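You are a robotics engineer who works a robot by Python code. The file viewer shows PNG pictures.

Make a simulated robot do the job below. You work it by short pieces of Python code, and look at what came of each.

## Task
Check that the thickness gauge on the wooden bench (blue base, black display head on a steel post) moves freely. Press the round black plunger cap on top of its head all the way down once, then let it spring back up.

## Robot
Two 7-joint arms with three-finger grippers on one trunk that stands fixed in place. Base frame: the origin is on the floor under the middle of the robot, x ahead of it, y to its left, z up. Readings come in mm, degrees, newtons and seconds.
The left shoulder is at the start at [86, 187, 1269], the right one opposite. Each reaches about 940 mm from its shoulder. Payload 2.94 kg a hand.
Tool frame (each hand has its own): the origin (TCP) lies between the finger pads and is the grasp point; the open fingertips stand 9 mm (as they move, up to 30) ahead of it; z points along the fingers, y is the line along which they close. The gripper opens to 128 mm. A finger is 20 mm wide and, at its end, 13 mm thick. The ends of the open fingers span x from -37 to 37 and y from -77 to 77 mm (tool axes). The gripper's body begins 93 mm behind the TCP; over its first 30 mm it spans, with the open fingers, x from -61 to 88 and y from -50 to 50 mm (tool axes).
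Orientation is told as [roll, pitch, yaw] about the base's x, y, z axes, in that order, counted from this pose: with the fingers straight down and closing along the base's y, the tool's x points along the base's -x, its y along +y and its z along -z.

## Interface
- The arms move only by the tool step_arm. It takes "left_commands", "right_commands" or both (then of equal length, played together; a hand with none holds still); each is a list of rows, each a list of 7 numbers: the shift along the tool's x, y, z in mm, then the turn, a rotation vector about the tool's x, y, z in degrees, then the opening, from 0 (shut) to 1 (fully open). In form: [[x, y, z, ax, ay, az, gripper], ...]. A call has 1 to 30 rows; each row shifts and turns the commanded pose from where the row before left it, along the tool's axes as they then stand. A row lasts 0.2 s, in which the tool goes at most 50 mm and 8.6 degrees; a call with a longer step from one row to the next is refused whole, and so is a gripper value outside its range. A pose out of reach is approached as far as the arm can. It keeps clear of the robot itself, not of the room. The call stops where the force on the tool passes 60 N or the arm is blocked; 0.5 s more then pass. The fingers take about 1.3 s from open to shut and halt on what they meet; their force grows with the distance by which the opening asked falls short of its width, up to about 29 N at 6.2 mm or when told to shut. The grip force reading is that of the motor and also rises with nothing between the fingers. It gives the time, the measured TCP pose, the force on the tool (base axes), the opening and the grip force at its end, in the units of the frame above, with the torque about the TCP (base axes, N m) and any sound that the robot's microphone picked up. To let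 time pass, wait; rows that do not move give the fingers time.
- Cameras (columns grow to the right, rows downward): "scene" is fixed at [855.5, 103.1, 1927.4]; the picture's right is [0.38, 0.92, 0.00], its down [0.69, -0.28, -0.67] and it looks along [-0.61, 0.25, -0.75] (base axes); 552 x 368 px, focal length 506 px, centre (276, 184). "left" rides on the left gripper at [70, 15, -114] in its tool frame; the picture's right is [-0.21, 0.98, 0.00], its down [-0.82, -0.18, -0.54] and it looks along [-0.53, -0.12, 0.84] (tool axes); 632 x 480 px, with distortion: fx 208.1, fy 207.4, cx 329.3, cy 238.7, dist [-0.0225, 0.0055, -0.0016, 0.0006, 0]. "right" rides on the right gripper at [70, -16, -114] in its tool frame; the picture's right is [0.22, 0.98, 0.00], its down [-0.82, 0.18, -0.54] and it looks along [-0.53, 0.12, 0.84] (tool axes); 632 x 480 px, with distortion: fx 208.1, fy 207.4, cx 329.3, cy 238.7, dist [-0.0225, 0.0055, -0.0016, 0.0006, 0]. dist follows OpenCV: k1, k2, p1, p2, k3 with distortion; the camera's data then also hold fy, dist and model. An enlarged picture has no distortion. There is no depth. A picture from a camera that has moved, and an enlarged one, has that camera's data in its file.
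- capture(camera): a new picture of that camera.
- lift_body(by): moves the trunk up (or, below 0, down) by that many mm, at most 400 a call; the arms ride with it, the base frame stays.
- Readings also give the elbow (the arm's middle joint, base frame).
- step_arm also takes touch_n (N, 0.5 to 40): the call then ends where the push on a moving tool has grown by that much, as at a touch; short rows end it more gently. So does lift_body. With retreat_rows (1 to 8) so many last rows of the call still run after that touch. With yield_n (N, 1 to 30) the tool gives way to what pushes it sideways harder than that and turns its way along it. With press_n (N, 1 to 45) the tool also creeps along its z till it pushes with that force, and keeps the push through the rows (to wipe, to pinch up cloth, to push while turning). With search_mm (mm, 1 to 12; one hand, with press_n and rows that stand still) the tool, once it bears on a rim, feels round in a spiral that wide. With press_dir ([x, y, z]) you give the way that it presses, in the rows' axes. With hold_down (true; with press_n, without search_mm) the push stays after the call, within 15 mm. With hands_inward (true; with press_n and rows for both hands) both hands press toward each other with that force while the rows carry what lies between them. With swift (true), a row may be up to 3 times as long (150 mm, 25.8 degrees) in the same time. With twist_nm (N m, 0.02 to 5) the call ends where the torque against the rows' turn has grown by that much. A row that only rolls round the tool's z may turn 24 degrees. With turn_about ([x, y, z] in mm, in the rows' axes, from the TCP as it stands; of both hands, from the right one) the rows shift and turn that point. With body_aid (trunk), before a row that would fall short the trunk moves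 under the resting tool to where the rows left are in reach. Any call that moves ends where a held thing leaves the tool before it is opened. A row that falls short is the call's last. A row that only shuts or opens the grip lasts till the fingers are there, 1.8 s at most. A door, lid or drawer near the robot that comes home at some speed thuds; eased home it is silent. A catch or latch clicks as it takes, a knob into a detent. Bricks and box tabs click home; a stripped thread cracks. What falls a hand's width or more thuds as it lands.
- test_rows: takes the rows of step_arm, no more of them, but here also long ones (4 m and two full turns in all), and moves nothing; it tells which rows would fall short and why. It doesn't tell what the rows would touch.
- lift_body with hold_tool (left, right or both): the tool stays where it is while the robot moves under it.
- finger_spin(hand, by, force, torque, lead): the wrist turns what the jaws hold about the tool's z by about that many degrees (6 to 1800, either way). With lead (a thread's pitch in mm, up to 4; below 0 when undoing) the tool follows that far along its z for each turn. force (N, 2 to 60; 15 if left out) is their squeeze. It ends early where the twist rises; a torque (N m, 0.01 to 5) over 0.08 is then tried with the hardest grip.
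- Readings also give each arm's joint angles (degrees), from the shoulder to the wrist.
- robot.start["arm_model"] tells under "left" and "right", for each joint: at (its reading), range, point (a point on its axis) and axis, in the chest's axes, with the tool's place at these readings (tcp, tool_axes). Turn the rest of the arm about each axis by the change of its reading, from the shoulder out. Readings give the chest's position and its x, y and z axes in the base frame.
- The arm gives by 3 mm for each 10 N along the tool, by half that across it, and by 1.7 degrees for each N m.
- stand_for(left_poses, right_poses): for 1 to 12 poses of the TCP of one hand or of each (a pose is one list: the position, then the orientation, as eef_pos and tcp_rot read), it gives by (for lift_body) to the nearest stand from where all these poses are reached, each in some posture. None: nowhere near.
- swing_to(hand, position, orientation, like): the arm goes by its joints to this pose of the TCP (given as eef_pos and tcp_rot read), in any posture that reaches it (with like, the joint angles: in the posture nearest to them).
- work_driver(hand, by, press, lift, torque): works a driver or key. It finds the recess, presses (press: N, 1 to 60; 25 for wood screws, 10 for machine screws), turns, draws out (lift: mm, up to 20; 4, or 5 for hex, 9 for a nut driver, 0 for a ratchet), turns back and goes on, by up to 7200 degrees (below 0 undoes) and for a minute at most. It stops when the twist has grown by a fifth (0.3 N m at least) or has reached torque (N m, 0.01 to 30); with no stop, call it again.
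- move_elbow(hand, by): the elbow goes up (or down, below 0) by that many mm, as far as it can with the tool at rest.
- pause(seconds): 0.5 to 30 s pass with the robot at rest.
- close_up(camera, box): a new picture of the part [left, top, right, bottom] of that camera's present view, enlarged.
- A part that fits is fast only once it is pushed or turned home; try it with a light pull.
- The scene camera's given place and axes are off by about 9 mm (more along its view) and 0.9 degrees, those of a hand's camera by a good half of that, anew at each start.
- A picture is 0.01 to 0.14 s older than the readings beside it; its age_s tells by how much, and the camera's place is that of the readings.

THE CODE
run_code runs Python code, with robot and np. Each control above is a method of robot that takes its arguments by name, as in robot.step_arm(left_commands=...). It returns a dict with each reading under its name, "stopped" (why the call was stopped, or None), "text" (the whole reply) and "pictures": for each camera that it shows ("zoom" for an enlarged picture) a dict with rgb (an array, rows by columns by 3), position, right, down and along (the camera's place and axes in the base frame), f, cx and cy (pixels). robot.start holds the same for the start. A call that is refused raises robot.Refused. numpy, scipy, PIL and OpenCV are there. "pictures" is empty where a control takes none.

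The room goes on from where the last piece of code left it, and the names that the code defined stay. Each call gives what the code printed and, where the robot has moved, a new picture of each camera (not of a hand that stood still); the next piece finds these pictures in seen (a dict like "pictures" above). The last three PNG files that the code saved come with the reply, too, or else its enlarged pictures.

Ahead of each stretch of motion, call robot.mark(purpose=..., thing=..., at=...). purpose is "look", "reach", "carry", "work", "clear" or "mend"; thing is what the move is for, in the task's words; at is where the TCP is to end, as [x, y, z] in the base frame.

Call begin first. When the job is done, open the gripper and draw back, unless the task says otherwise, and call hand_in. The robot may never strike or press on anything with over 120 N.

Request:
begin()

```text
The code runs in /workdir/runs/start0.
t: 0.0
left_eef_pos: [359.1, 433.8, 1420.8]
left_tcp_rot: [0.0, 0.0, 0.0]
left_contact_force: [-0.5, -0.2, 0.4]
left_moment: [0.01, 0.01, -0.01]
left_grip_width: 128.0
left_finger_force: 0.1
left_joint angles: [151.9, 20.2, 74.8, 90.6, 48.8, 115.2, 83.9]
left_elbow: [365.6, 139.4, 1499.8]
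right_eef_pos: [412.6, 15.6, 1385.1]
right_tcp_rot: [0.0, 0.0, 0.0]
right_contact_force: [-0.3, 0.5, 0.7]
right_moment: [-0.01, -0.01, 0.02]
right_grip_width: 127.9
right_finger_force: 0.1
right_joint angles: [140.9, 50.4, -58.0, 94.2, -54.0, 115.2, -91.2]
right_elbow: [386.2, -279.9, 1463.0]
trunk travel left (down, up): [-453.0, 94.0]
chest position: [42.2, 0.2, 1245.9]
chest axes: [[0.9138, 0.0004, -0.4062], [-0.0004, 1.0, 0.0], [0.4062, 0.0002, 0.9138]]
at 0 s; pictures: scene, right, left
```

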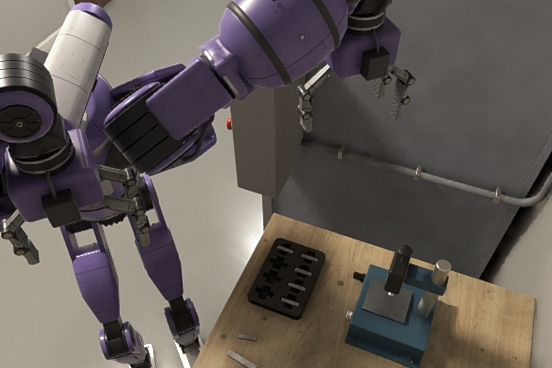

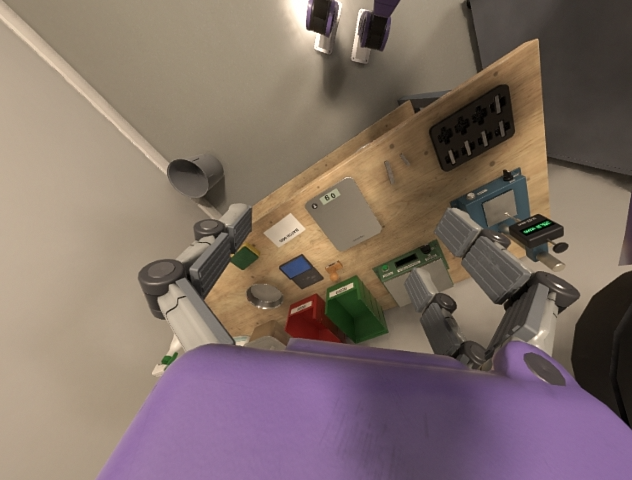

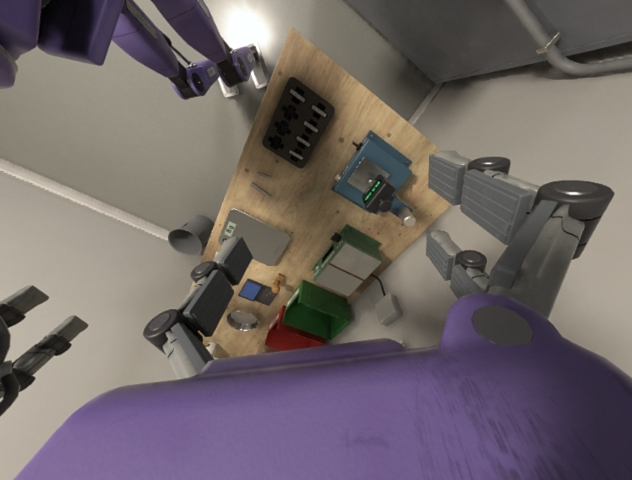

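```python
from PIL import Image
import json
P=robot.start['pictures']
for k,v in P.items():
    print(k,{a:b for a,b in v.items() if a!='rgb'})
zs=robot.close_up(camera='scene',box=[350,225,470,305])['pictures']['zoom']
zl=robot.close_up(camera='left',box=[335,150,440,230])['pictures']['zoom']
zr=robot.close_up(camera='right',box=[480,195,585,275])['pictures']['zoom']
for n,z in (('zs',zs),('zl',zl),('zr',zr)):
    print(n,z['rgb'].shape,{a:b for a,b in z.items() if a!='rgb'})
    Image.fromarray(z['rgb']).save(n+'.png')
print(robot.start.keys())
print(robot.start['arm_model'])
```

```text
scene {'position': array([ 855.5,  103.1, 1927.4]), 'right': array([0.3816, 0.9243, 0.    ]), 'down': array([ 0.6902, -0.2849, -0.6652]), 'along': array([-0.6149,  0.2538, -0.7467]), 'f': 505.5, 'cx': 276.0, 'cy': 184.0, 'age_s': 0.025}
right {'position': array([ 3.4120e+02, -4.0000e-01,  1.4979e+03]), 'right': array([-0.2156,  0.9764,  0.0012]), 'down': array([0.8209, 0.1806, 0.5419]), 'along': array([ 0.5289,  0.1178, -0.8405]), 'f': 208.1, 'cx': 329.3, 'cy': 238.7, 'fy': 207.4, 'dist': array([-0.0225,  0.0055, -0.0016,  0.0006,  0.    ]), 'model': 'radial', 'age_s': 0.031}
left {'position': array([ 289.4,  450. , 1535.1]), 'right': array([ 2.149e-01,  9.766e-01, -4.000e-04]), 'down': array([ 0.8212, -0.1805,  0.5414]), 'along': array([ 0.5285, -0.1167, -0.8408]), 'f': 208.1, 'cx': 329.3, 'cy': 238.7, 'fy': 207.4, 'dist': array([-0.0225,  0.0055, -0.0016,  0.0006,  0.    ]), 'model': 'radial', 'age_s': 0.028}
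zs (368, 552, 3) {'position': array([ 855.5,  103.1, 1927.4]), 'right': array([0.3816, 0.9243, 0.    ]), 'down': array([ 0.6902, -0.2849, -0.6652]), 'along': array([-0.6149,  0.2538, -0.7467]), 'f': 2325.5, 'cx': -340.4, 'cy': -188.6, 'age_s': 0.025}
zl (479, 632, 3) {'position': array([ 289.4,  450. , 1535.1]), 'right': array([ 2.149e-01,  9.766e-01, -4.000e-04]), 'down': array([ 0.8212, -0.1805,  0.5414]), 'along': array([ 0.5285, -0.1167, -0.8408]), 'f': 1231.8, 'cx': -30.7, 'cy': 529.9, 'age_s': 0.028}
zr (479, 632, 3) {'position': array([ 3.4120e+02, -4.0000e-01,  1.4979e+03]), 'right': array([-0.2156,  0.9764,  0.0012]), 'down': array([0.8209, 0.1806, 0.5419]), 'along': array([ 0.5289,  0.1178, -0.8405]), 'f': 1207.6, 'cx': -882.7, 'cy': 258.0, 'age_s': 0.031}
dict_keys(['stopped', 'text', 't', 'left_eef_pos', 'left_tcp_rot', 'left_contact_force', 'left_moment', 'left_grip_width', 'left_finger_force', 'left_joint angles', 'left_elbow', 'right_eef_pos', 'right_tcp_rot', 'right_contact_force', 'right_moment', 'right_grip_width', 'right_finger_force', 'right_joint angles', 'right_elbow', 'trunk travel left (down, up)', 'chest position', 'chest axes', 'pictures', 'arm_model'])
{'left': {'at': [151.88, 20.23, 74.84, 90.65, 48.75, 115.16, 83.95], 'range': [[-66.0, 170.0], [-23.0, 147.0], [-147.0, 147.0], [2.0, 144.0], [-164.0, 164.0], [-115.0, 115.0], [-172.0, 172.0]], 'point': [[20.0, 125.6, 0.0], [30.2, 186.6, 38.8], [81.6, 163.7, 132.4], [193.6, 138.4, 362.0], [180.2, 228.9, 426.5], [120.8, 434.5, 506.4], [143.1, 434.5, 456.2]], 'axis': [[0.0, -0.9553, -0.2955], [-0.8819, -0.1393, 0.4503], [-0.4707, 0.2096, -0.857], [-0.8447, -0.3876, 0.3692], [0.2601, -0.9, -0.3498], [-0.9086, -0.1056, -0.404], [-0.4062, -0.0001, 0.9138]], 'slides': [False, False, False, False, False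, False, False], 'tcp': [217.5, 434.6, 288.9], 'tool_axes': [[-0.9138, -0.0002, -0.4062], [-0.0002, 1.0, 0.0001], [0.4062, 0.0001, -0.9138]]}, 'right': {'at': [140.86, 50.4, -57.99, 94.18, -53.98, 115.16, -91.16], 'range': [[-66.0, 170.0], [-23.0, 147.0], [-147.0, 147.0], [2.0, 144.0], [-164.0, 164.0], [-115.0, 115.0], [-172.0, 172.0]], 'point': [[20.0, -125.6, 0.0], [33.6, -187.3, 36.6], [91.3, -223.5, 121.9], [222.2, -280.3, 335.4], [221.6, -191.4, 403.3], [185.9, 15.4, 493.8], [208.2, 15.4, 443.6]], 'axis': [[0.0, -0.9553, 0.2955], [0.7756, -0.1865, -0.603], [0.5281, -0.3315, 0.7818], [-0.841, -0.3321, 0.4272], [-0.1562, 0.9049, 0.3959], [-0.9136, 0.02, -0.4062], [0.4063, 0.0001, -0.9138]], 'slides': [False, False, False, False, False, False, False], 'tcp': [282.5, 15.4, 276.3], 'tool_axes': [[-0.9138, -0.0004, -0.4063], [-0.0004, 1.0, -0.0001], [0.4063, 0.0001, -0.9138]]}}
at 0 s; pictures: zs.png, zl.png, zr.png
```

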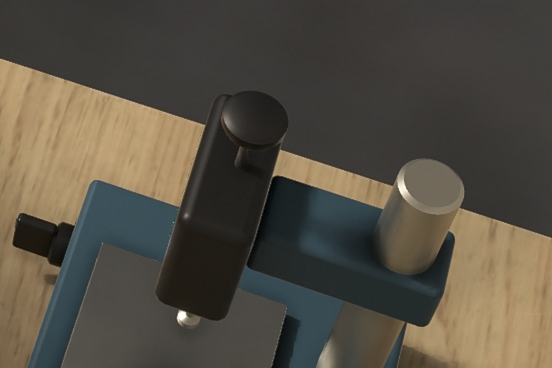

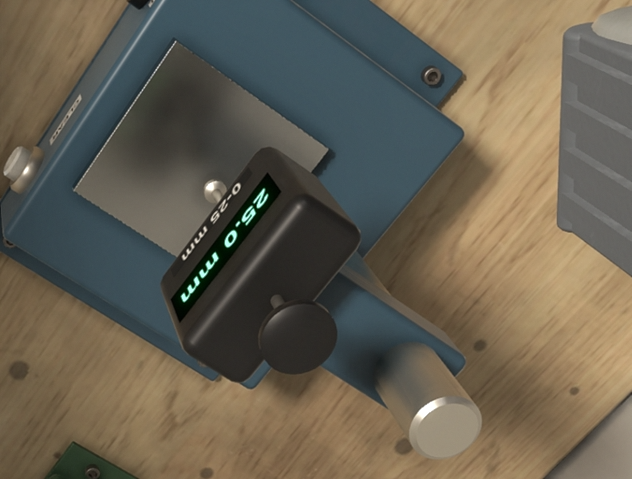

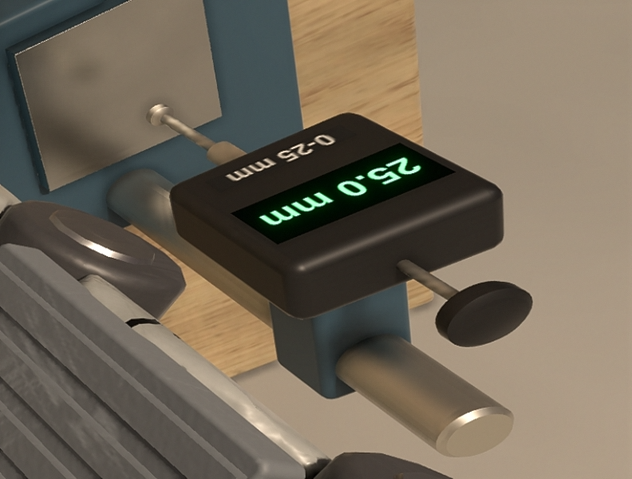

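```python
def ray(z,u,v):
    d=z['along']+z['right']*(u-z['cx'])/z['f']+z['down']*(v-z['cy'])/z.get('fy',z['f'])
    return np.array(z['position'],float),d/np.linalg.norm(d)
def tri(rs):
    A=np.zeros((3,3));b=np.zeros(3)
    for o,d in rs:
        M=np.eye(3)-np.outer(d,d);A+=M;b+=M@o
    p=np.linalg.solve(A,b)
    return p,[round(float(np.linalg.norm(np.cross(p-o,d))),1) for o,d in rs]
def proj(z,p):
    q=np.array(p)-z['position']
    return z['cx']+z['f']*q@z['right']/(q@z['along']), z['cy']+z.get('fy',z['f'])*q@z['down']/(q@z['along'])
for n,a,b,c in (('cap',(255,117),(298,337),(490,315)),('post',(431,184),(446,428),(477,434)),('tip',(188,319),(214,190),(157,114))):
    R=[ray(zs,*a),ray(zl,*b),ray(zr,*c)]
    print(n,tri(R),tri(R[1:]),tri(R[:2]),tri(R[::2]))
z=robot.close_up(camera='scene',box=[280,20,430,140])['pictures']['zoom'];Image.fromarray(z['rgb']).save('a.png')
z=robot.close_up(camera='scene',box=[0,130,180,280])['pictures']['zoom'];Image.fromarray(z['rgb']).save('b.png')
```

```text
cap (array([ 471.24380532,  515.84346746, 1164.0399318 ]), [5.4, 3.3, 6.3]) (array([ 477.17194291,  520.70171945, 1154.96035371]), [0.0, 0.0]) (array([ 468.69943852,  516.13486134, 1170.39131599]), [1.8, 1.8]) (array([ 470.94844768,  511.97719732, 1165.87614351]), [5.4, 5.4])
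post (array([ 520.31389638,  564.87575676, 1157.82945614]), [5.1, 2.6, 6.4]) (array([ 527.17513229,  570.60639819, 1148.59047917]), [0.4, 0.4]) (array([ 517.25717604,  565.0822066 , 1163.21572166]), [0.9, 0.9]) (array([ 520.28310601,  561.25626385, 1159.65799358]), [5.5, 5.5])
tip (array([ 471.67912058,  514.9177508 , 1007.6227429 ]), [5.3, 3.0, 6.1]) (array([477.07626871, 519.16927167, 996.44104794]), [0.2, 0.2]) (array([ 469.69657326,  515.40507844, 1015.05133285]), [1.5, 1.5]) (array([ 471.3899199 ,  511.36568255, 1010.23295663]), [5.4, 5.4])
at 0 s; pictures: a.png, b.png
```

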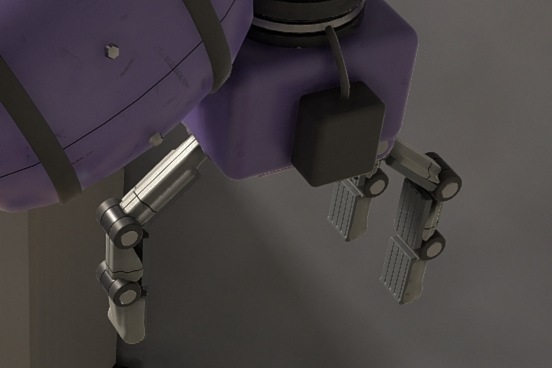

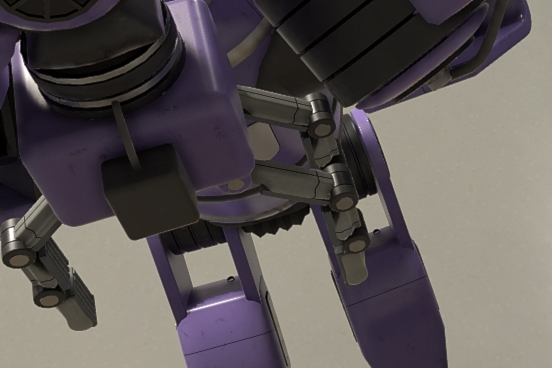

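```python
import cv2
def rayd(z,u,v):
    if 'dist' in z:
        K=np.array([[z['f'],0,z['cx']],[0,z['fy'],z['cy']],[0,0,1]])
        x,y=cv2.undistortPoints(np.array([[[u,v]]],float),K,np.array(z['dist']))[0,0]
        d=z['along']+z['right']*x+z['down']*y
        return np.array(z['position'],float),d/np.linalg.norm(d)
    return ray(z,u,v)
print('bench corner',tri([rayd(P['scene'],274,213),rayd(P['left'],292,28),rayd(P['right'],538,39)]))
def atz(r,z): 
    o,d=r;return o+d*(z-o[2])/d[2]
print('wall floor',atz(rayd(P['left'],440,84),0),atz(rayd(P['left'],350,0),0))
print('pipe clamp',tri([rayd(P['scene'],497,196),rayd(P['left'],549,45)]))
print('stem foot',tri([ray(zs,240,165),ray(zl,277,299),ray(zr,403,266)][1:]))
print(robot.test_rows(left_commands=[[-116,91,180,0,0,0,0],[0,0,50,0,0,0,0],[0,0,35,0,0,0,0]])['text'])
Image.fromarray(P['scene']['rgb']).resize((1104,736),Image.LANCZOS).save('a.png')
Image.fromarray(P['left']['rgb']).resize((1264,960),Image.LANCZOS).save('b.png')
```

```text
bench corner (array([130.04751423, 398.90833496, 925.51887878]), [8.8, 5.2, 6.8])
wall floor [ 320.32381343 1119.49976452    0.        ] [-137.0338087   650.19124419    0.        ]
pipe clamp (array([280.67108855, 966.01408044, 909.49573364]), [4.8, 4.8])
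stem foot (array([ 477.821996  ,  520.72777948, 1121.76801486]), [0.5, 0.5])
every row is in reach
at 0 s; pictures: scene, a.png, b.png
```

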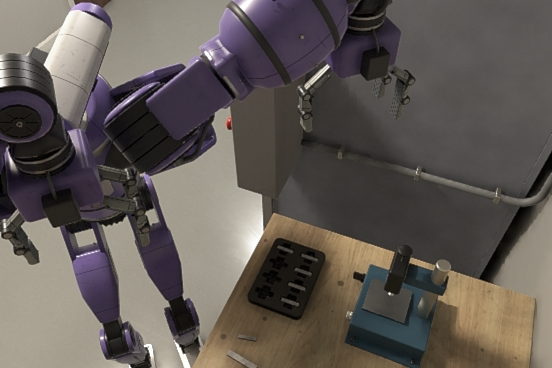

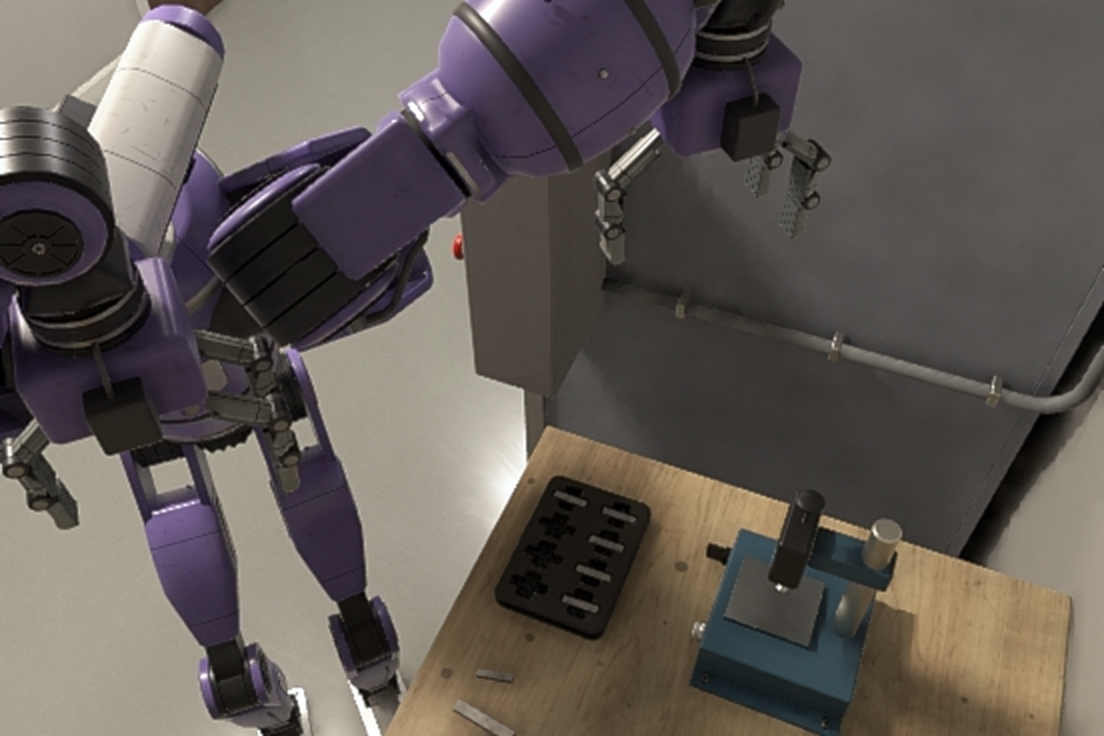

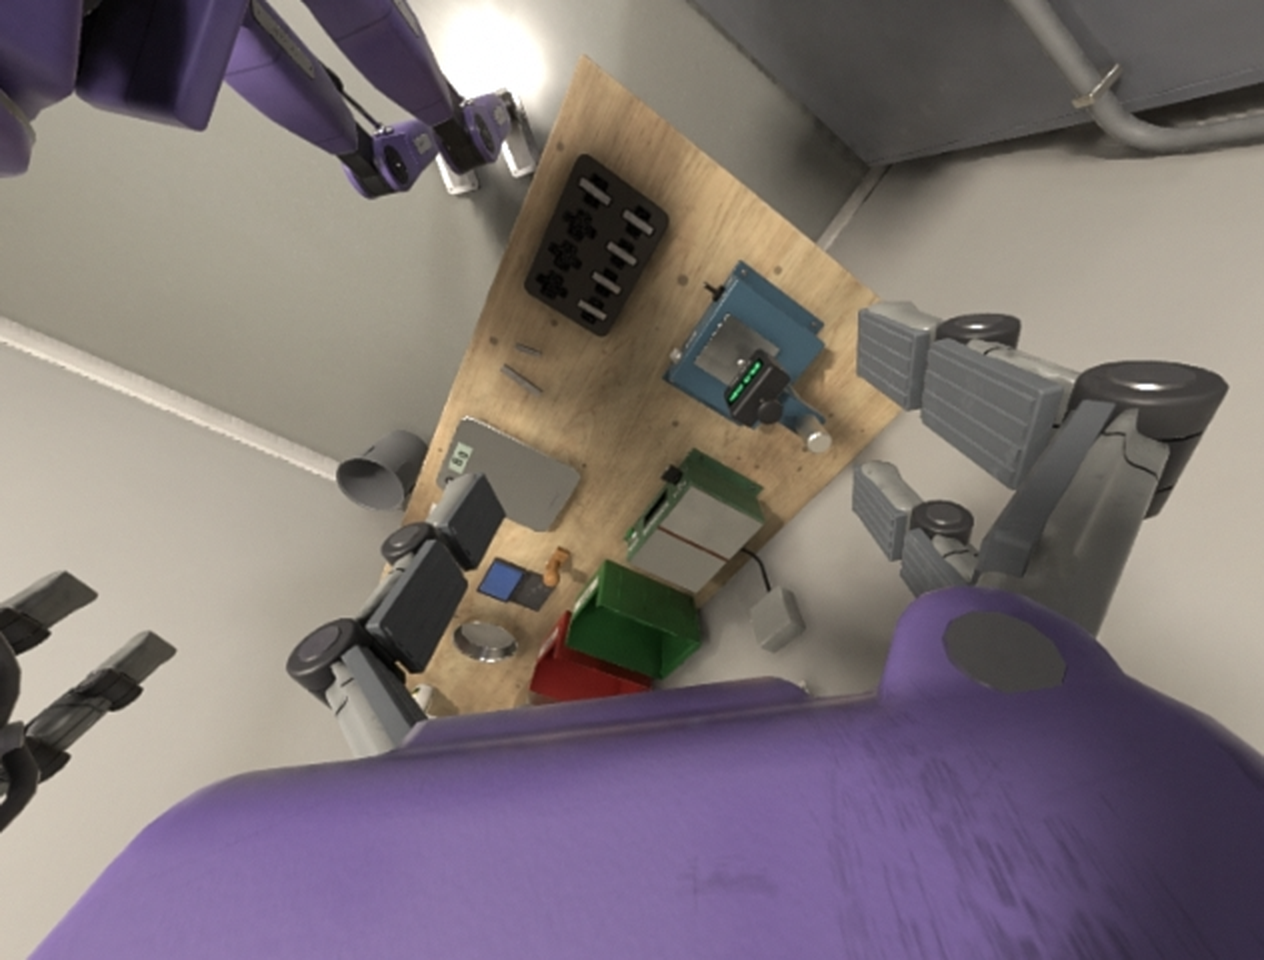

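```python
from scipy.spatial.transform import Rotation as Rot
R0=np.diag([-1.,1,-1])
def Rt(rot): return Rot.from_euler('xyz',rot,degrees=True).as_matrix()@R0
p0=np.array(robot.start['left_eef_pos']);goal=np.array([475.,525.5,1228.])
d=R0.T@(goal-p0)
n=9;s=np.diff((1-np.cos(np.linspace(0,np.pi,n+1)))/2)
rows=[[*(d*k),0,0,0,0] for k in s]
print(np.linalg.norm(d)*s)
robot.mark(purpose='reach',thing='round black plunger cap of the thickness gauge',at=goal.tolist())
r=robot.step_arm(left_commands=rows)
print(r['text'])
```

```text
[ 7.32514614 21.09191769 32.31469269 39.63983883 42.18383538 39.63983883
 32.31469269 21.09191769  7.32514614]
t: 1.1
left_eef_pos: [366.7, 441.6, 1405.3]
left_tcp_rot: [-0.1, 0.1, 0.1]
left_contact_force: [0.3, 0.9, 0.5]
left_moment: [0.03, -0.01, 0.01]
left_grip_width: 63.8
left_finger_force: 4.0
left_joint angles: [152.6, 19.9, 79.2, 91.3, 48.8, 111.6, 86.6]
left_elbow: [365.2, 135.0, 1502.5]
right_eef_pos: [410.4, 15.0, 1384.5]
right_tcp_rot: [0.0, -0.1, 0.0]
right_contact_force: [0.2, 0.1, 1.4]
right_moment: [0.04, -0.06, 0.0]
right_grip_width: 127.9
right_finger_force: 0.1
right_joint angles: [140.7, 50.4, -58.0, 94.3, -54.0, 115.1, -91.2]
right_elbow: [382.6, -281.9, 1464.4]
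left joints allow a turn about the tool's z of: [270.0, -10.0]
trunk travel left (down, up): [-453.0, 94.0]
chest position: [41.1, -1.1, 1247.9]
chest axes: [[0.9149, 0.0003, -0.4038], [0.0, 1.0, 0.0008], [0.4038, -0.0007, 0.9149]]
stops so far: 1
stopped in row 4 (left hand): the arm was blocked (arm near the robot's body); the commanded pose is now the measured one
at 1 s; pictures: scene, left
```

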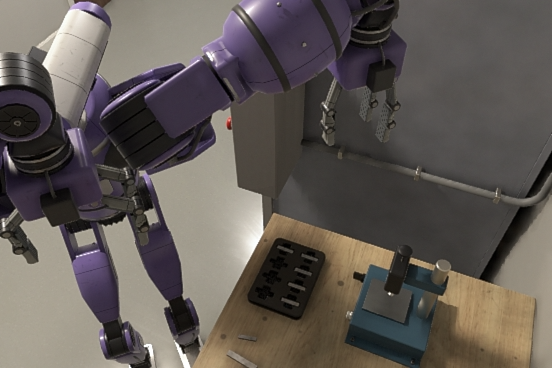

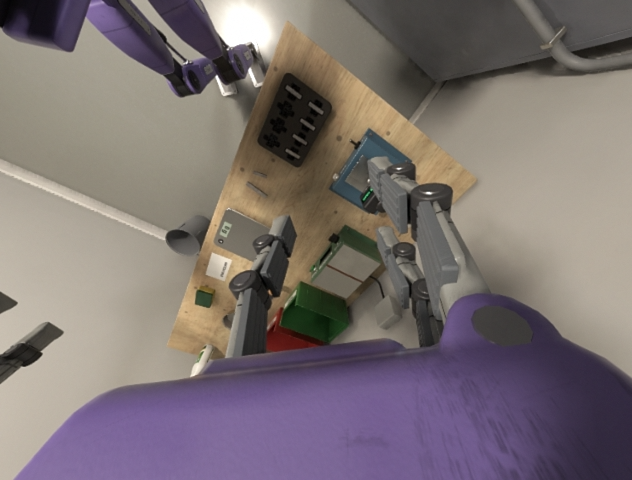

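```python
z=robot.close_up(camera='scene',box=[40,40,280,200])['pictures']['zoom'];Image.fromarray(z['rgb']).resize((1104,736),Image.LANCZOS).save('a.png')
c=robot.capture(camera='right');print(c['text'])
Image.fromarray(c['pictures']['right']['rgb']).resize((1264,960),Image.LANCZOS).save('b.png')
p0=np.array(r['left_eef_pos']);d=R0.T@(goal-p0)
rows=[[*(d*k),0,0,0,0] for k in s]
print(robot.test_rows(left_commands=rows)['text'])
```

```text
taken
every row is in reach
at 2 s; pictures: scene, left, a.png, b.png
```

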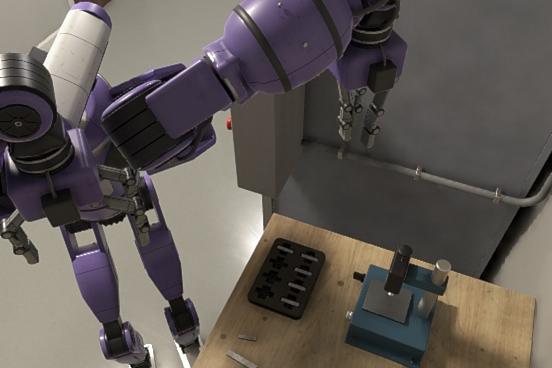

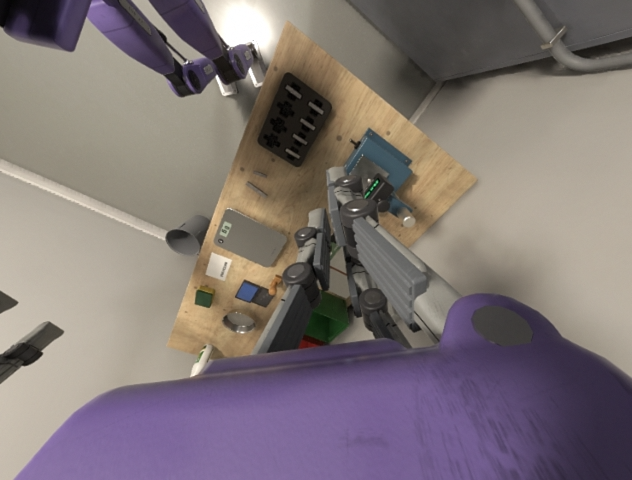

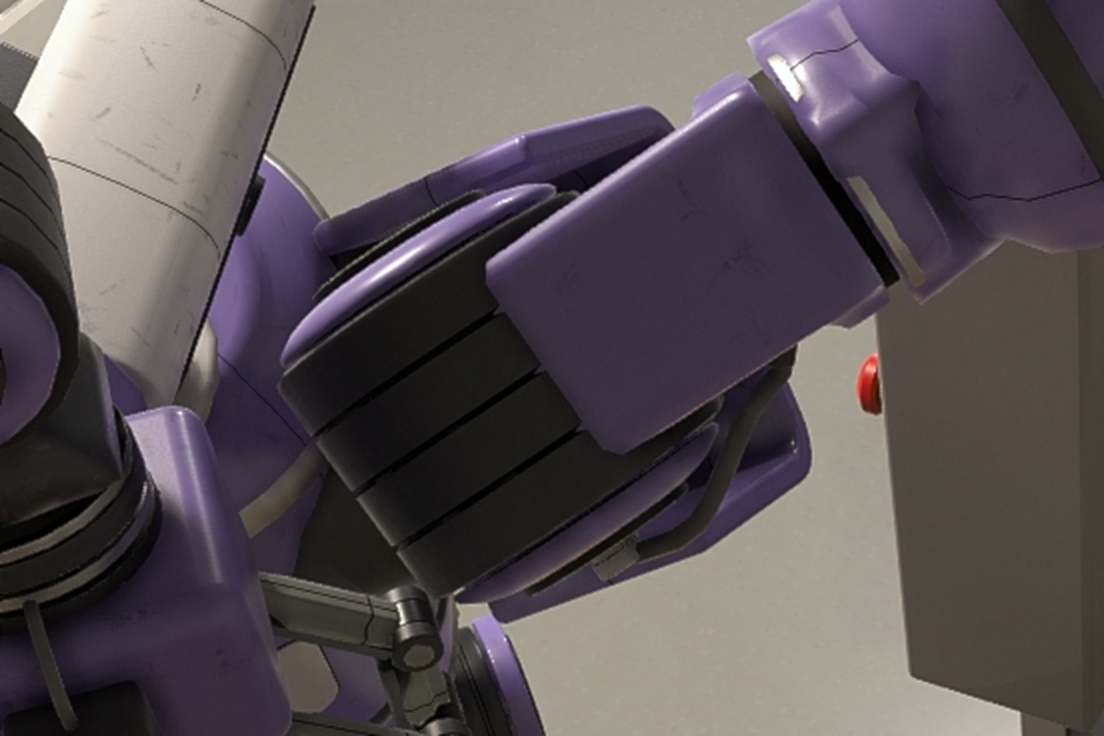

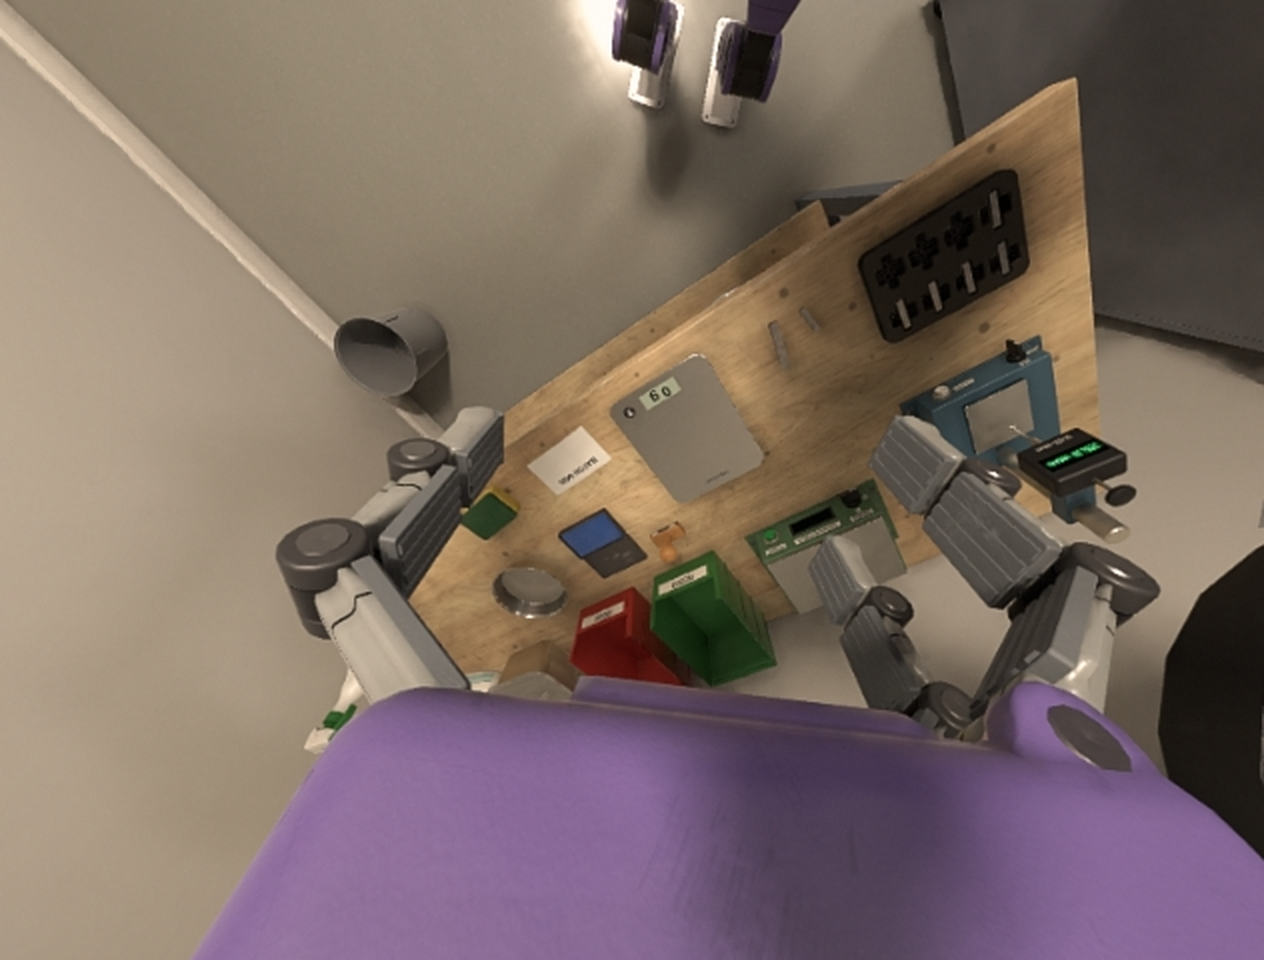

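```python
from scipy.optimize import least_squares
M=robot.start['arm_model']['left']
Cp=np.array(r['chest position']);Ca=np.array(r['chest axes']).T
def fk(q):
    R=np.eye(3);t=np.zeros(3);pts=[]
    for i in range(7):
        p=np.array(M['point'][i]);a=np.array(M['axis'][i]);a=a/np.linalg.norm(a)
        pts.append(Cp+Ca@(R@p+t))
        Ri=Rot.from_rotvec(a*np.radians(q[i]-M['at'][i])).as_matrix()
        t=t+R@(p-Ri@p);R=R@Ri
    return Cp+Ca@(R@np.array(M['tcp'])+t),Ca@R@np.array(M['tool_axes']).T,np.array(pts)
q0=np.array(r['left_joint angles'])
np.set_printoptions(precision=1,suppress=True)
print(fk(q0))
lo,hi=np.array(M['range']).T
def ik(p,R,qi,j,val):
    def f(q):
        a,b,_=fk(q)
        return np.r_[a-p,300*Rot.from_matrix(b@R.T).as_rotvec(),(q[j]-val)]
    s_=least_squares(f,np.clip(qi,lo+.01,hi-.01),bounds=(lo,hi));return s_.x,s_.cost
qi=q0.copy();sol={}
for v in range(110,-70,-10):
    qi,c=ik(goal,R0,qi,2,v);sol[v]=qi
    print(v,qi,round(c,2),fk(qi)[2][3])
```

```text
(array([ 367.7,  440.8, 1407.1]), array([[-1., -0., -0.],
       [-0.,  1., -0.],
       [ 0., -0., -1.]]), array([[  59.4,  124.5, 1239.9],
       [  84.2,  185.4, 1271.6],
       [ 168.1,  161.7, 1337.3],
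       [ 362.8,  135.2, 1502.6],
       [ 380.8,  228.9, 1561.2],
       [ 368.3,  441. , 1645.1],
       [ 368.2,  440.9, 1590.2]]))
110 [149.   29.6 110.   86.5  53.4  84.4 101.4] 0.0 [ 384.   200.9 1480. ]
100 [139.3  26.9 100.   86.7  64.1  94.   95.6] 0.0 [ 414.6  195.6 1428.8]
90 [129.6  26.   90.   86.7  73.8 104.2  91.6] 0.0 [ 436.1  202.9 1374.9]
80 [119.9  26.9  80.   86.7  83.3 115.   89.3] 0.0 [ 447.8  222.1 1320.8]
70 [119.6  26.7  79.7  86.9  83.5 115.   89.2] 48.29 [ 448.1  221.5 1319.2]
60 [119.4  26.6  79.4  87.2  83.7 115.   89.1] 193.5 [ 448.4  220.9 1317.7]
50 [119.2  26.4  79.1  87.4  83.9 115.   89. ] 435.65 [ 448.7  220.2 1316.2]
40 [119.   26.3  78.8  87.7  84.1 115.   88.9] 774.76 [ 449.   219.6 1314.7]
30 [118.7  26.1  78.5  87.9  84.3 115.   88.8] 1210.85 [ 449.2  219.  1313.2]
20 [118.5  26.   78.2  88.2  84.5 115.   88.7] 1743.95 [ 449.5  218.4 1311.7]
10 [118.3  25.8  77.9  88.4  84.6 115.   88.7] 2374.06 [ 449.8  217.8 1310.3]
0 [118.1  25.7  77.6  88.6  84.8 115.   88.6] 3101.2 [ 450.   217.3 1308.8]
-10 [117.9  25.6  77.3  88.8  85.  115.   88.5] 3925.39 [ 450.2  216.7 1307.3]
-20 [117.6  25.4  77.   89.1  85.1 115.   88.5] 4846.64 [ 450.5  216.2 1305.9]
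-30 [117.4  25.3  76.7  89.3  85.3 115.   88.4] 5864.96 [ 450.7  215.6 1304.4]
-40 [117.2  25.2  76.4  89.5  85.5 115.   88.4] 6980.37 [ 450.9  215.1 1303. ]
-50 [117.   25.   76.1  89.7  85.6 115.   88.3] 8192.87 [ 451.1  214.6 1301.5]
-60 [116.8  24.9  75.8  89.9  85.8 115.   88.3] 9502.47 [ 451.3  214.  1300.1]
at 2 s; pictures: none, as the robot has not moved
```

```python
qi=sol[110]
for v in (110,115,120,130):
    qi,c=ik(goal,R0,qi,2,v);sol[v]=qi
    print(v,qi,round(c,2))
    for t in np.linspace(0,1,6):
        a,b,pt=fk(q0+(qi-q0)*t)
        print('   ',a,np.degrees(Rot.from_matrix(b@R0.T).as_rotvec()),'elbow',pt[3])
```

```text
110 [149.   29.6 110.   86.5  53.4  84.4 101.4] 0.0
    [ 367.7  440.8 1407.1] [-0.1  0.2  0. ] elbow [ 362.8  135.2 1502.6]
    [ 386.9  466.5 1374.1] [ 0.1  1.4 -0.1] elbow [ 368.   149.  1498.8]
    [ 407.3  488.1 1339. ] [ 0.3  2.  -0.2] elbow [ 372.7  162.4 1494.6]
    [ 428.8  505.2 1302.5] [ 0.3  1.9 -0.3] elbow [ 377.   175.5 1490. ]
    [ 451.4  517.8 1265.3] [ 0.3  1.2 -0.3] elbow [ 380.7  188.4 1485.1]
    [ 475.   525.5 1228. ] [ 0. -0.  0.] elbow [ 384.   200.9 1480. ]
115 [153.9  31.7 115.   86.4  47.3  80.  105.1] 0.0
    [ 367.7  440.8 1407.1] [-0.1  0.2  0. ] elbow [ 362.8  135.2 1502.6]
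    [ 383.2  469.3 1373.1] [-0.1  1.7  0.4] elbow [ 364.2  150.8 1503.7]
    [ 401.6  492.4 1337.2] [-0.   2.5  0.4] elbow [ 365.2  165.9 1504.3]
    [ 422.9  509.7 1300.4] [0.1 2.5 0.3] elbow [ 365.7  180.6 1504.4]
    [ 447.4  520.8 1263.6] [0.1 1.7 0.1] elbow [ 365.8  194.8 1504.2]
    [ 475.   525.5 1228. ] [ 0.  0. -0.] elbow [ 365.5  208.5 1503.6]
120 [158.7  34.2 120.   86.2  40.7  75.9 109.5] 0.0
    [ 367.7  440.8 1407.1] [-0.1  0.2  0. ] elbow [ 362.8  135.2 1502.6]
    [ 378.9  472.3 1371.8] [-0.4  2.2  1. ] elbow [ 360.4  153.3 1508.6]
    [ 394.7  497.  1334.8] [-0.5  3.3  1.4] elbow [ 357.3  170.8 1513.8]
    [ 415.8  514.5 1297.4] [-0.3  3.4  1.2] elbow [ 353.8  187.7 1518.2]
    [ 442.6  524.1 1261.2] [-0.1  2.3  0.6] elbow [ 349.7  204.1 1522. ]
    [ 475.   525.5 1228. ] [ 0. -0. -0.] elbow [ 345.   219.7 1525.2]
130 [168.2  40.9 130.   85.9  25.3  69.1 120.5] 0.0
    [ 367.7  440.8 1407.1] [-0.1  0.2  0. ] elbow [ 362.8  135.2 1502.6]
    [ 367.5  478.3 1368.4] [-1.5  3.6  2.9] elbow [ 352.5  160.3 1518.4]
    [ 376.6  506.2 1327.9] [-2.   5.8  4. ] elbow [ 340.7  184.7 1531.9]
    [ 397.1  524.  1288.6] [-1.7  6.2  3.5] elbow [ 327.7  208.4 1543.2]
    [ 429.9  530.8 1253.9] [-0.9  4.3  2. ] elbow [ 313.8  231.2 1552.5]
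    [ 475.   525.5 1228. ] [-0. -0.  0.] elbow [ 299.2  253.1 1559.7]
at 2 s; pictures: none, as the robot has not moved
```

```python
robot.mark(purpose='reach',thing='round black plunger cap of the thickness gauge',at=goal.tolist())
try:
    r=robot.swing_to(hand='left',position=goal.tolist(),orientation=[0,0,0],like=sol[115].tolist())
    print(r['text'])
except robot.Refused as e: print('refused',e)
```

```text
t: 3.2
left_eef_pos: [474.6, 525.5, 1228.1]
left_tcp_rot: [-0.1, 0.2, 0.1]
left_contact_force: [-0.1, 0.1, -0.3]
left_moment: [-0.01, -0.01, 0.02]
left_grip_width: 0.0
left_finger_force: 0.1
left_joint angles: [151.9, 30.6, 112.1, 86.4, 50.0, 82.7, 103.3]
left_elbow: [374.4, 205.0, 1491.1]
right_eef_pos: [412.5, 15.9, 1383.8]
right_tcp_rot: [0.0, 0.0, 0.0]
right_contact_force: [-0.2, -0.3, 0.6]
right_moment: [-0.01, 0.01, 0.04]
right_grip_width: 127.9
right_finger_force: 0.1
right_joint angles: [141.1, 50.4, -57.9, 94.0, -53.9, 115.3, -91.1]
right_elbow: [381.0, -278.2, 1462.6]
trunk travel left (down, up): [-453.0, 94.0]
chest position: [43.4, 0.2, 1246.1]
chest axes: [[0.9131, 0.0001, -0.4077], [0.0, 1.0, 0.0002], [0.4077, -0.0002, 0.9131]]
stops so far: 1
at 3 s; pictures: scene, left
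```

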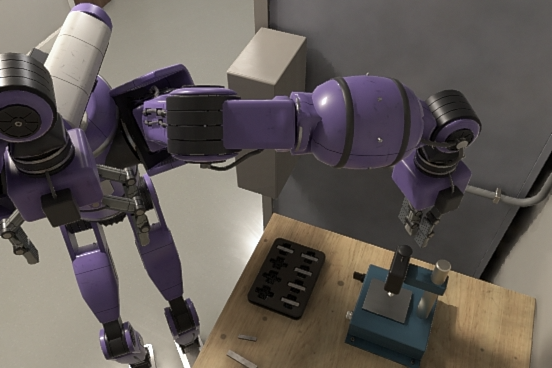

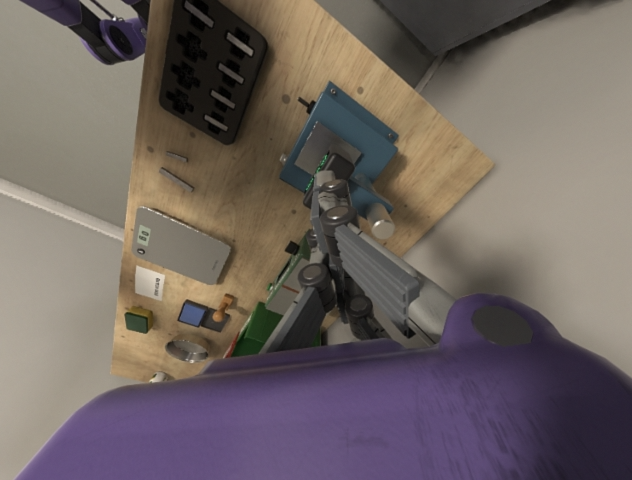

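```python
zs2=robot.close_up(camera='scene',box=[355,195,475,275])['pictures']['zoom']
zl2=robot.close_up(camera='left',box=[270,140,430,262])['pictures']['zoom']
zr2=robot.close_up(camera='right',box=[500,200,632,300])['pictures']['zoom']
for n,z in (('zs',zs2),('zl',zl2),('zr',zr2)):
    im=Image.fromarray(z['rgb']);im.resize((im.width*2,im.height*2),Image.LANCZOS).save(n+'.png')
```

```text
at 5 s; pictures: zs.png, zl.png, zr.png
```

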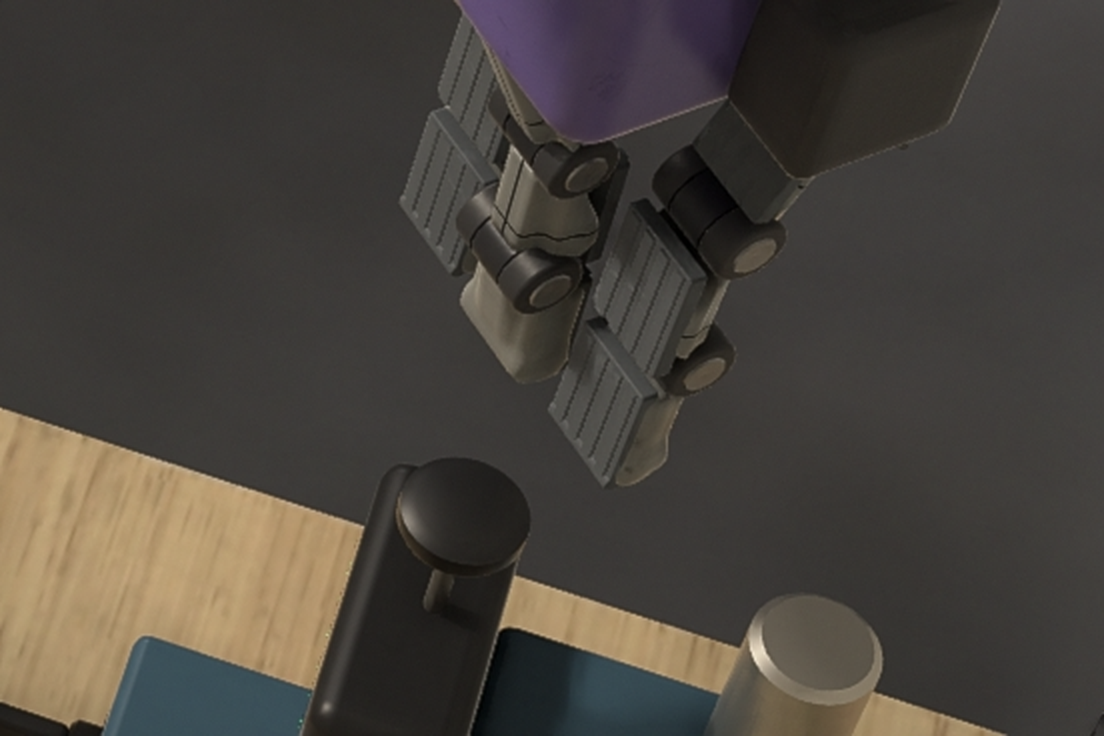

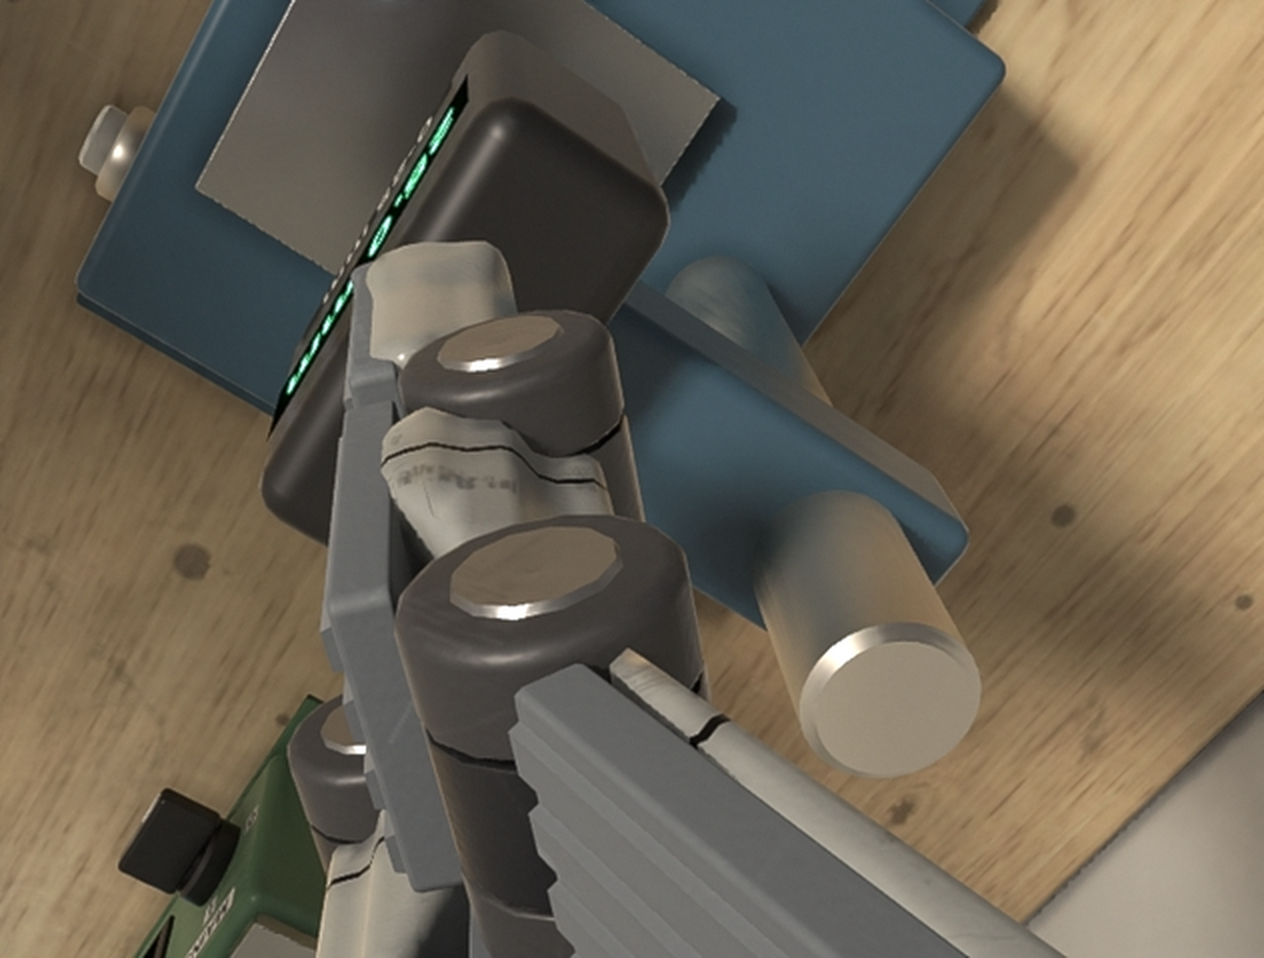

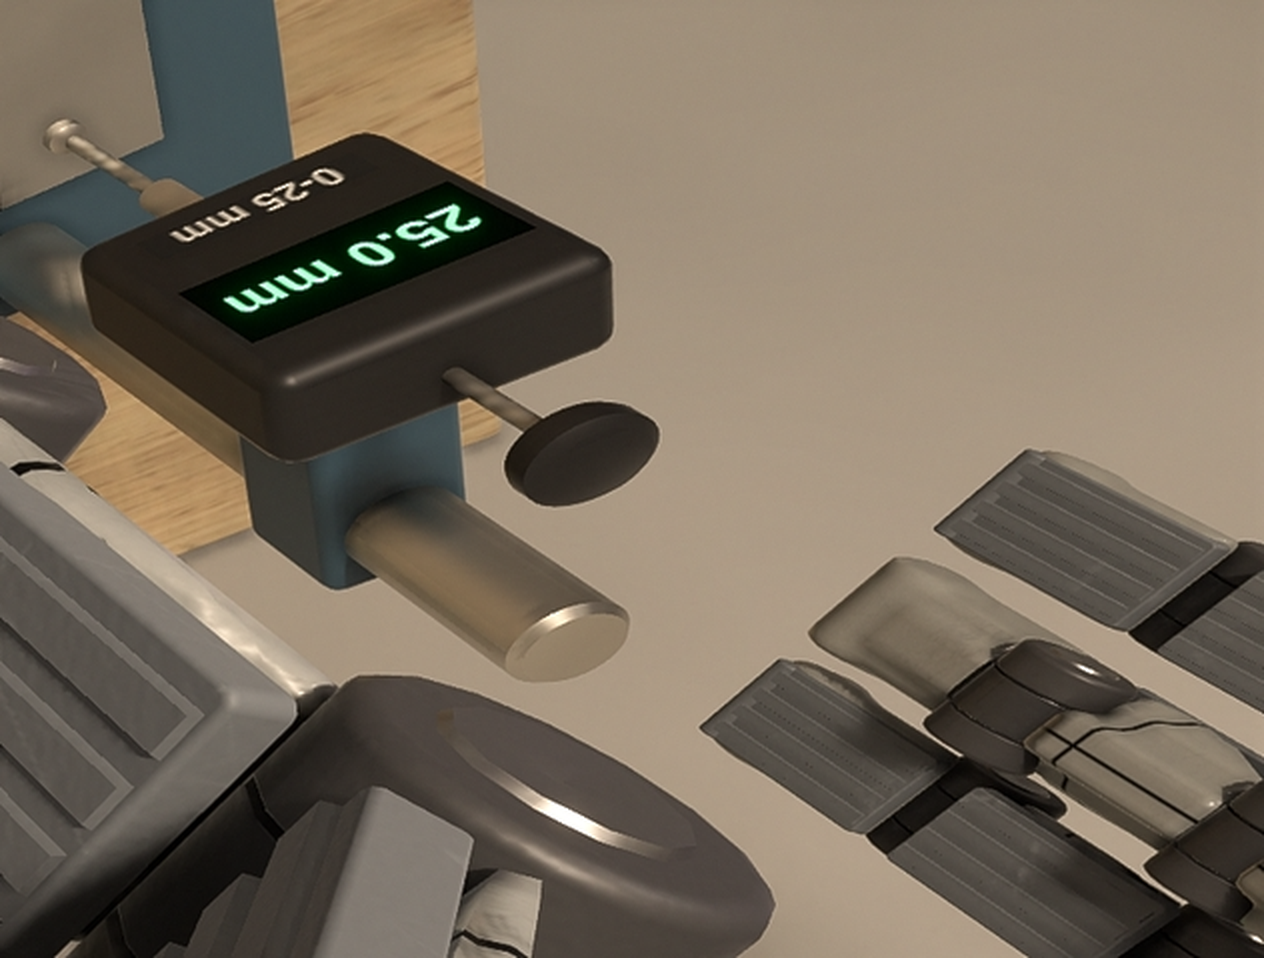

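```python
def T(a,b): return tri([ray(zs2,a[0]/2,a[1]/2),ray(zr2,b[0]/2,b[1]/2)])
F=[T((400,203),(1031,449)),T((452,276),(934,529)),T((549,410),(780,660)),T((606,488),(699,728))]
for f in F: print(f)
mid=np.mean([f[0] for f in F],0)
cap=T((465,513),(590,458));post=T((816,643),(572,645))
print('mid',mid,'cap',cap,'post',post)
print('cap-mid',cap[0]-mid,'post-cap',post[0]-cap[0])
print('post by left views',tri([ray(zl,446,430),ray(zl2,893/2,708/2)]))
```

```text
(array([ 433.1,  510. , 1218.6]), [5.8, 5.8])
(array([ 451.9,  509.8, 1218.5]), [5.8, 5.8])
(array([ 485. ,  509.9, 1218.2]), [5.7, 5.7])
(array([ 503.6,  510.1, 1217.9]), [5.7, 5.7])
mid [ 468.4  510.  1218.3] cap (array([ 472.4,  511. , 1167.4]), [5.4, 5.4]) post (array([ 520.9,  560.4, 1161.1]), [5.7, 5.7])
cap-mid [  4.    1.  -50.9] post-cap [48.5 49.4 -6.3]
post by left views (array([ 544.8,  579.2, 1121.2]), [0.4, 0.4])
at 5 s; pictures: none, as the robot has not moved
```

```python
g=np.array([478.,530.5,1183.])
d=Rt(r['left_tcp_rot']).T@(g-np.array(r['left_eef_pos']))
robot.mark(purpose='reach',thing='round black plunger cap of the thickness gauge',at=g.tolist())
r=robot.step_arm(left_commands=[[*(d*k),0,0,0,0] for k in (.2,.35,.3,.15)])
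print(r['text'])
def looks():
    global zs2,zr2
    zs2=robot.close_up(camera='scene',box=[355,215,475,295])['pictures']['zoom']
    zr2=robot.close_up(camera='right',box=[485,190,617,290])['pictures']['zoom']
    for n,z in (('zs',zs2),('zr',zr2)):
        im=Image.fromarray(z['rgb']);im.resize((im.width*2,im.height*2),Image.LANCZOS).save(n+'.png')
looks()
```

```text
t: 6.6
left_eef_pos: [478.3, 530.7, 1183.4]
left_tcp_rot: [0.0, 0.2, 0.1]
left_contact_force: [0.3, -0.9, 0.8]
left_moment: [0.01, -0.01, -0.01]
left_grip_width: 0.0
left_finger_force: 0.1
left_joint angles: [150.8, 32.4, 118.0, 88.7, 49.9, 75.5, 103.4]
left_elbow: [376.7, 216.0, 1486.2]
right_eef_pos: [412.9, 16.1, 1383.3]
right_tcp_rot: [0.0, 0.0, 0.0]
right_contact_force: [-0.5, 0.1, 0.0]
right_moment: [-0.04, 0.0, 0.0]
right_grip_width: 127.9
right_finger_force: 0.1
right_joint angles: [140.7, 50.4, -58.0, 94.3, -54.0, 115.1, -91.2]
right_elbow: [378.9, -282.3, 1464.5]
left joints allow a turn about the tool's z of: [290.0, 0.0]
trunk travel left (down, up): [-453.0, 94.0]
chest position: [42.7, -0.8, 1246.2]
chest axes: [[0.9145, 0.0, -0.4047], [0.0, 1.0, 0.0001], [0.4047, -0.0001, 0.9145]]
stops so far: 1
at 7 s; pictures: scene, left, zs.png, zr.png
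```

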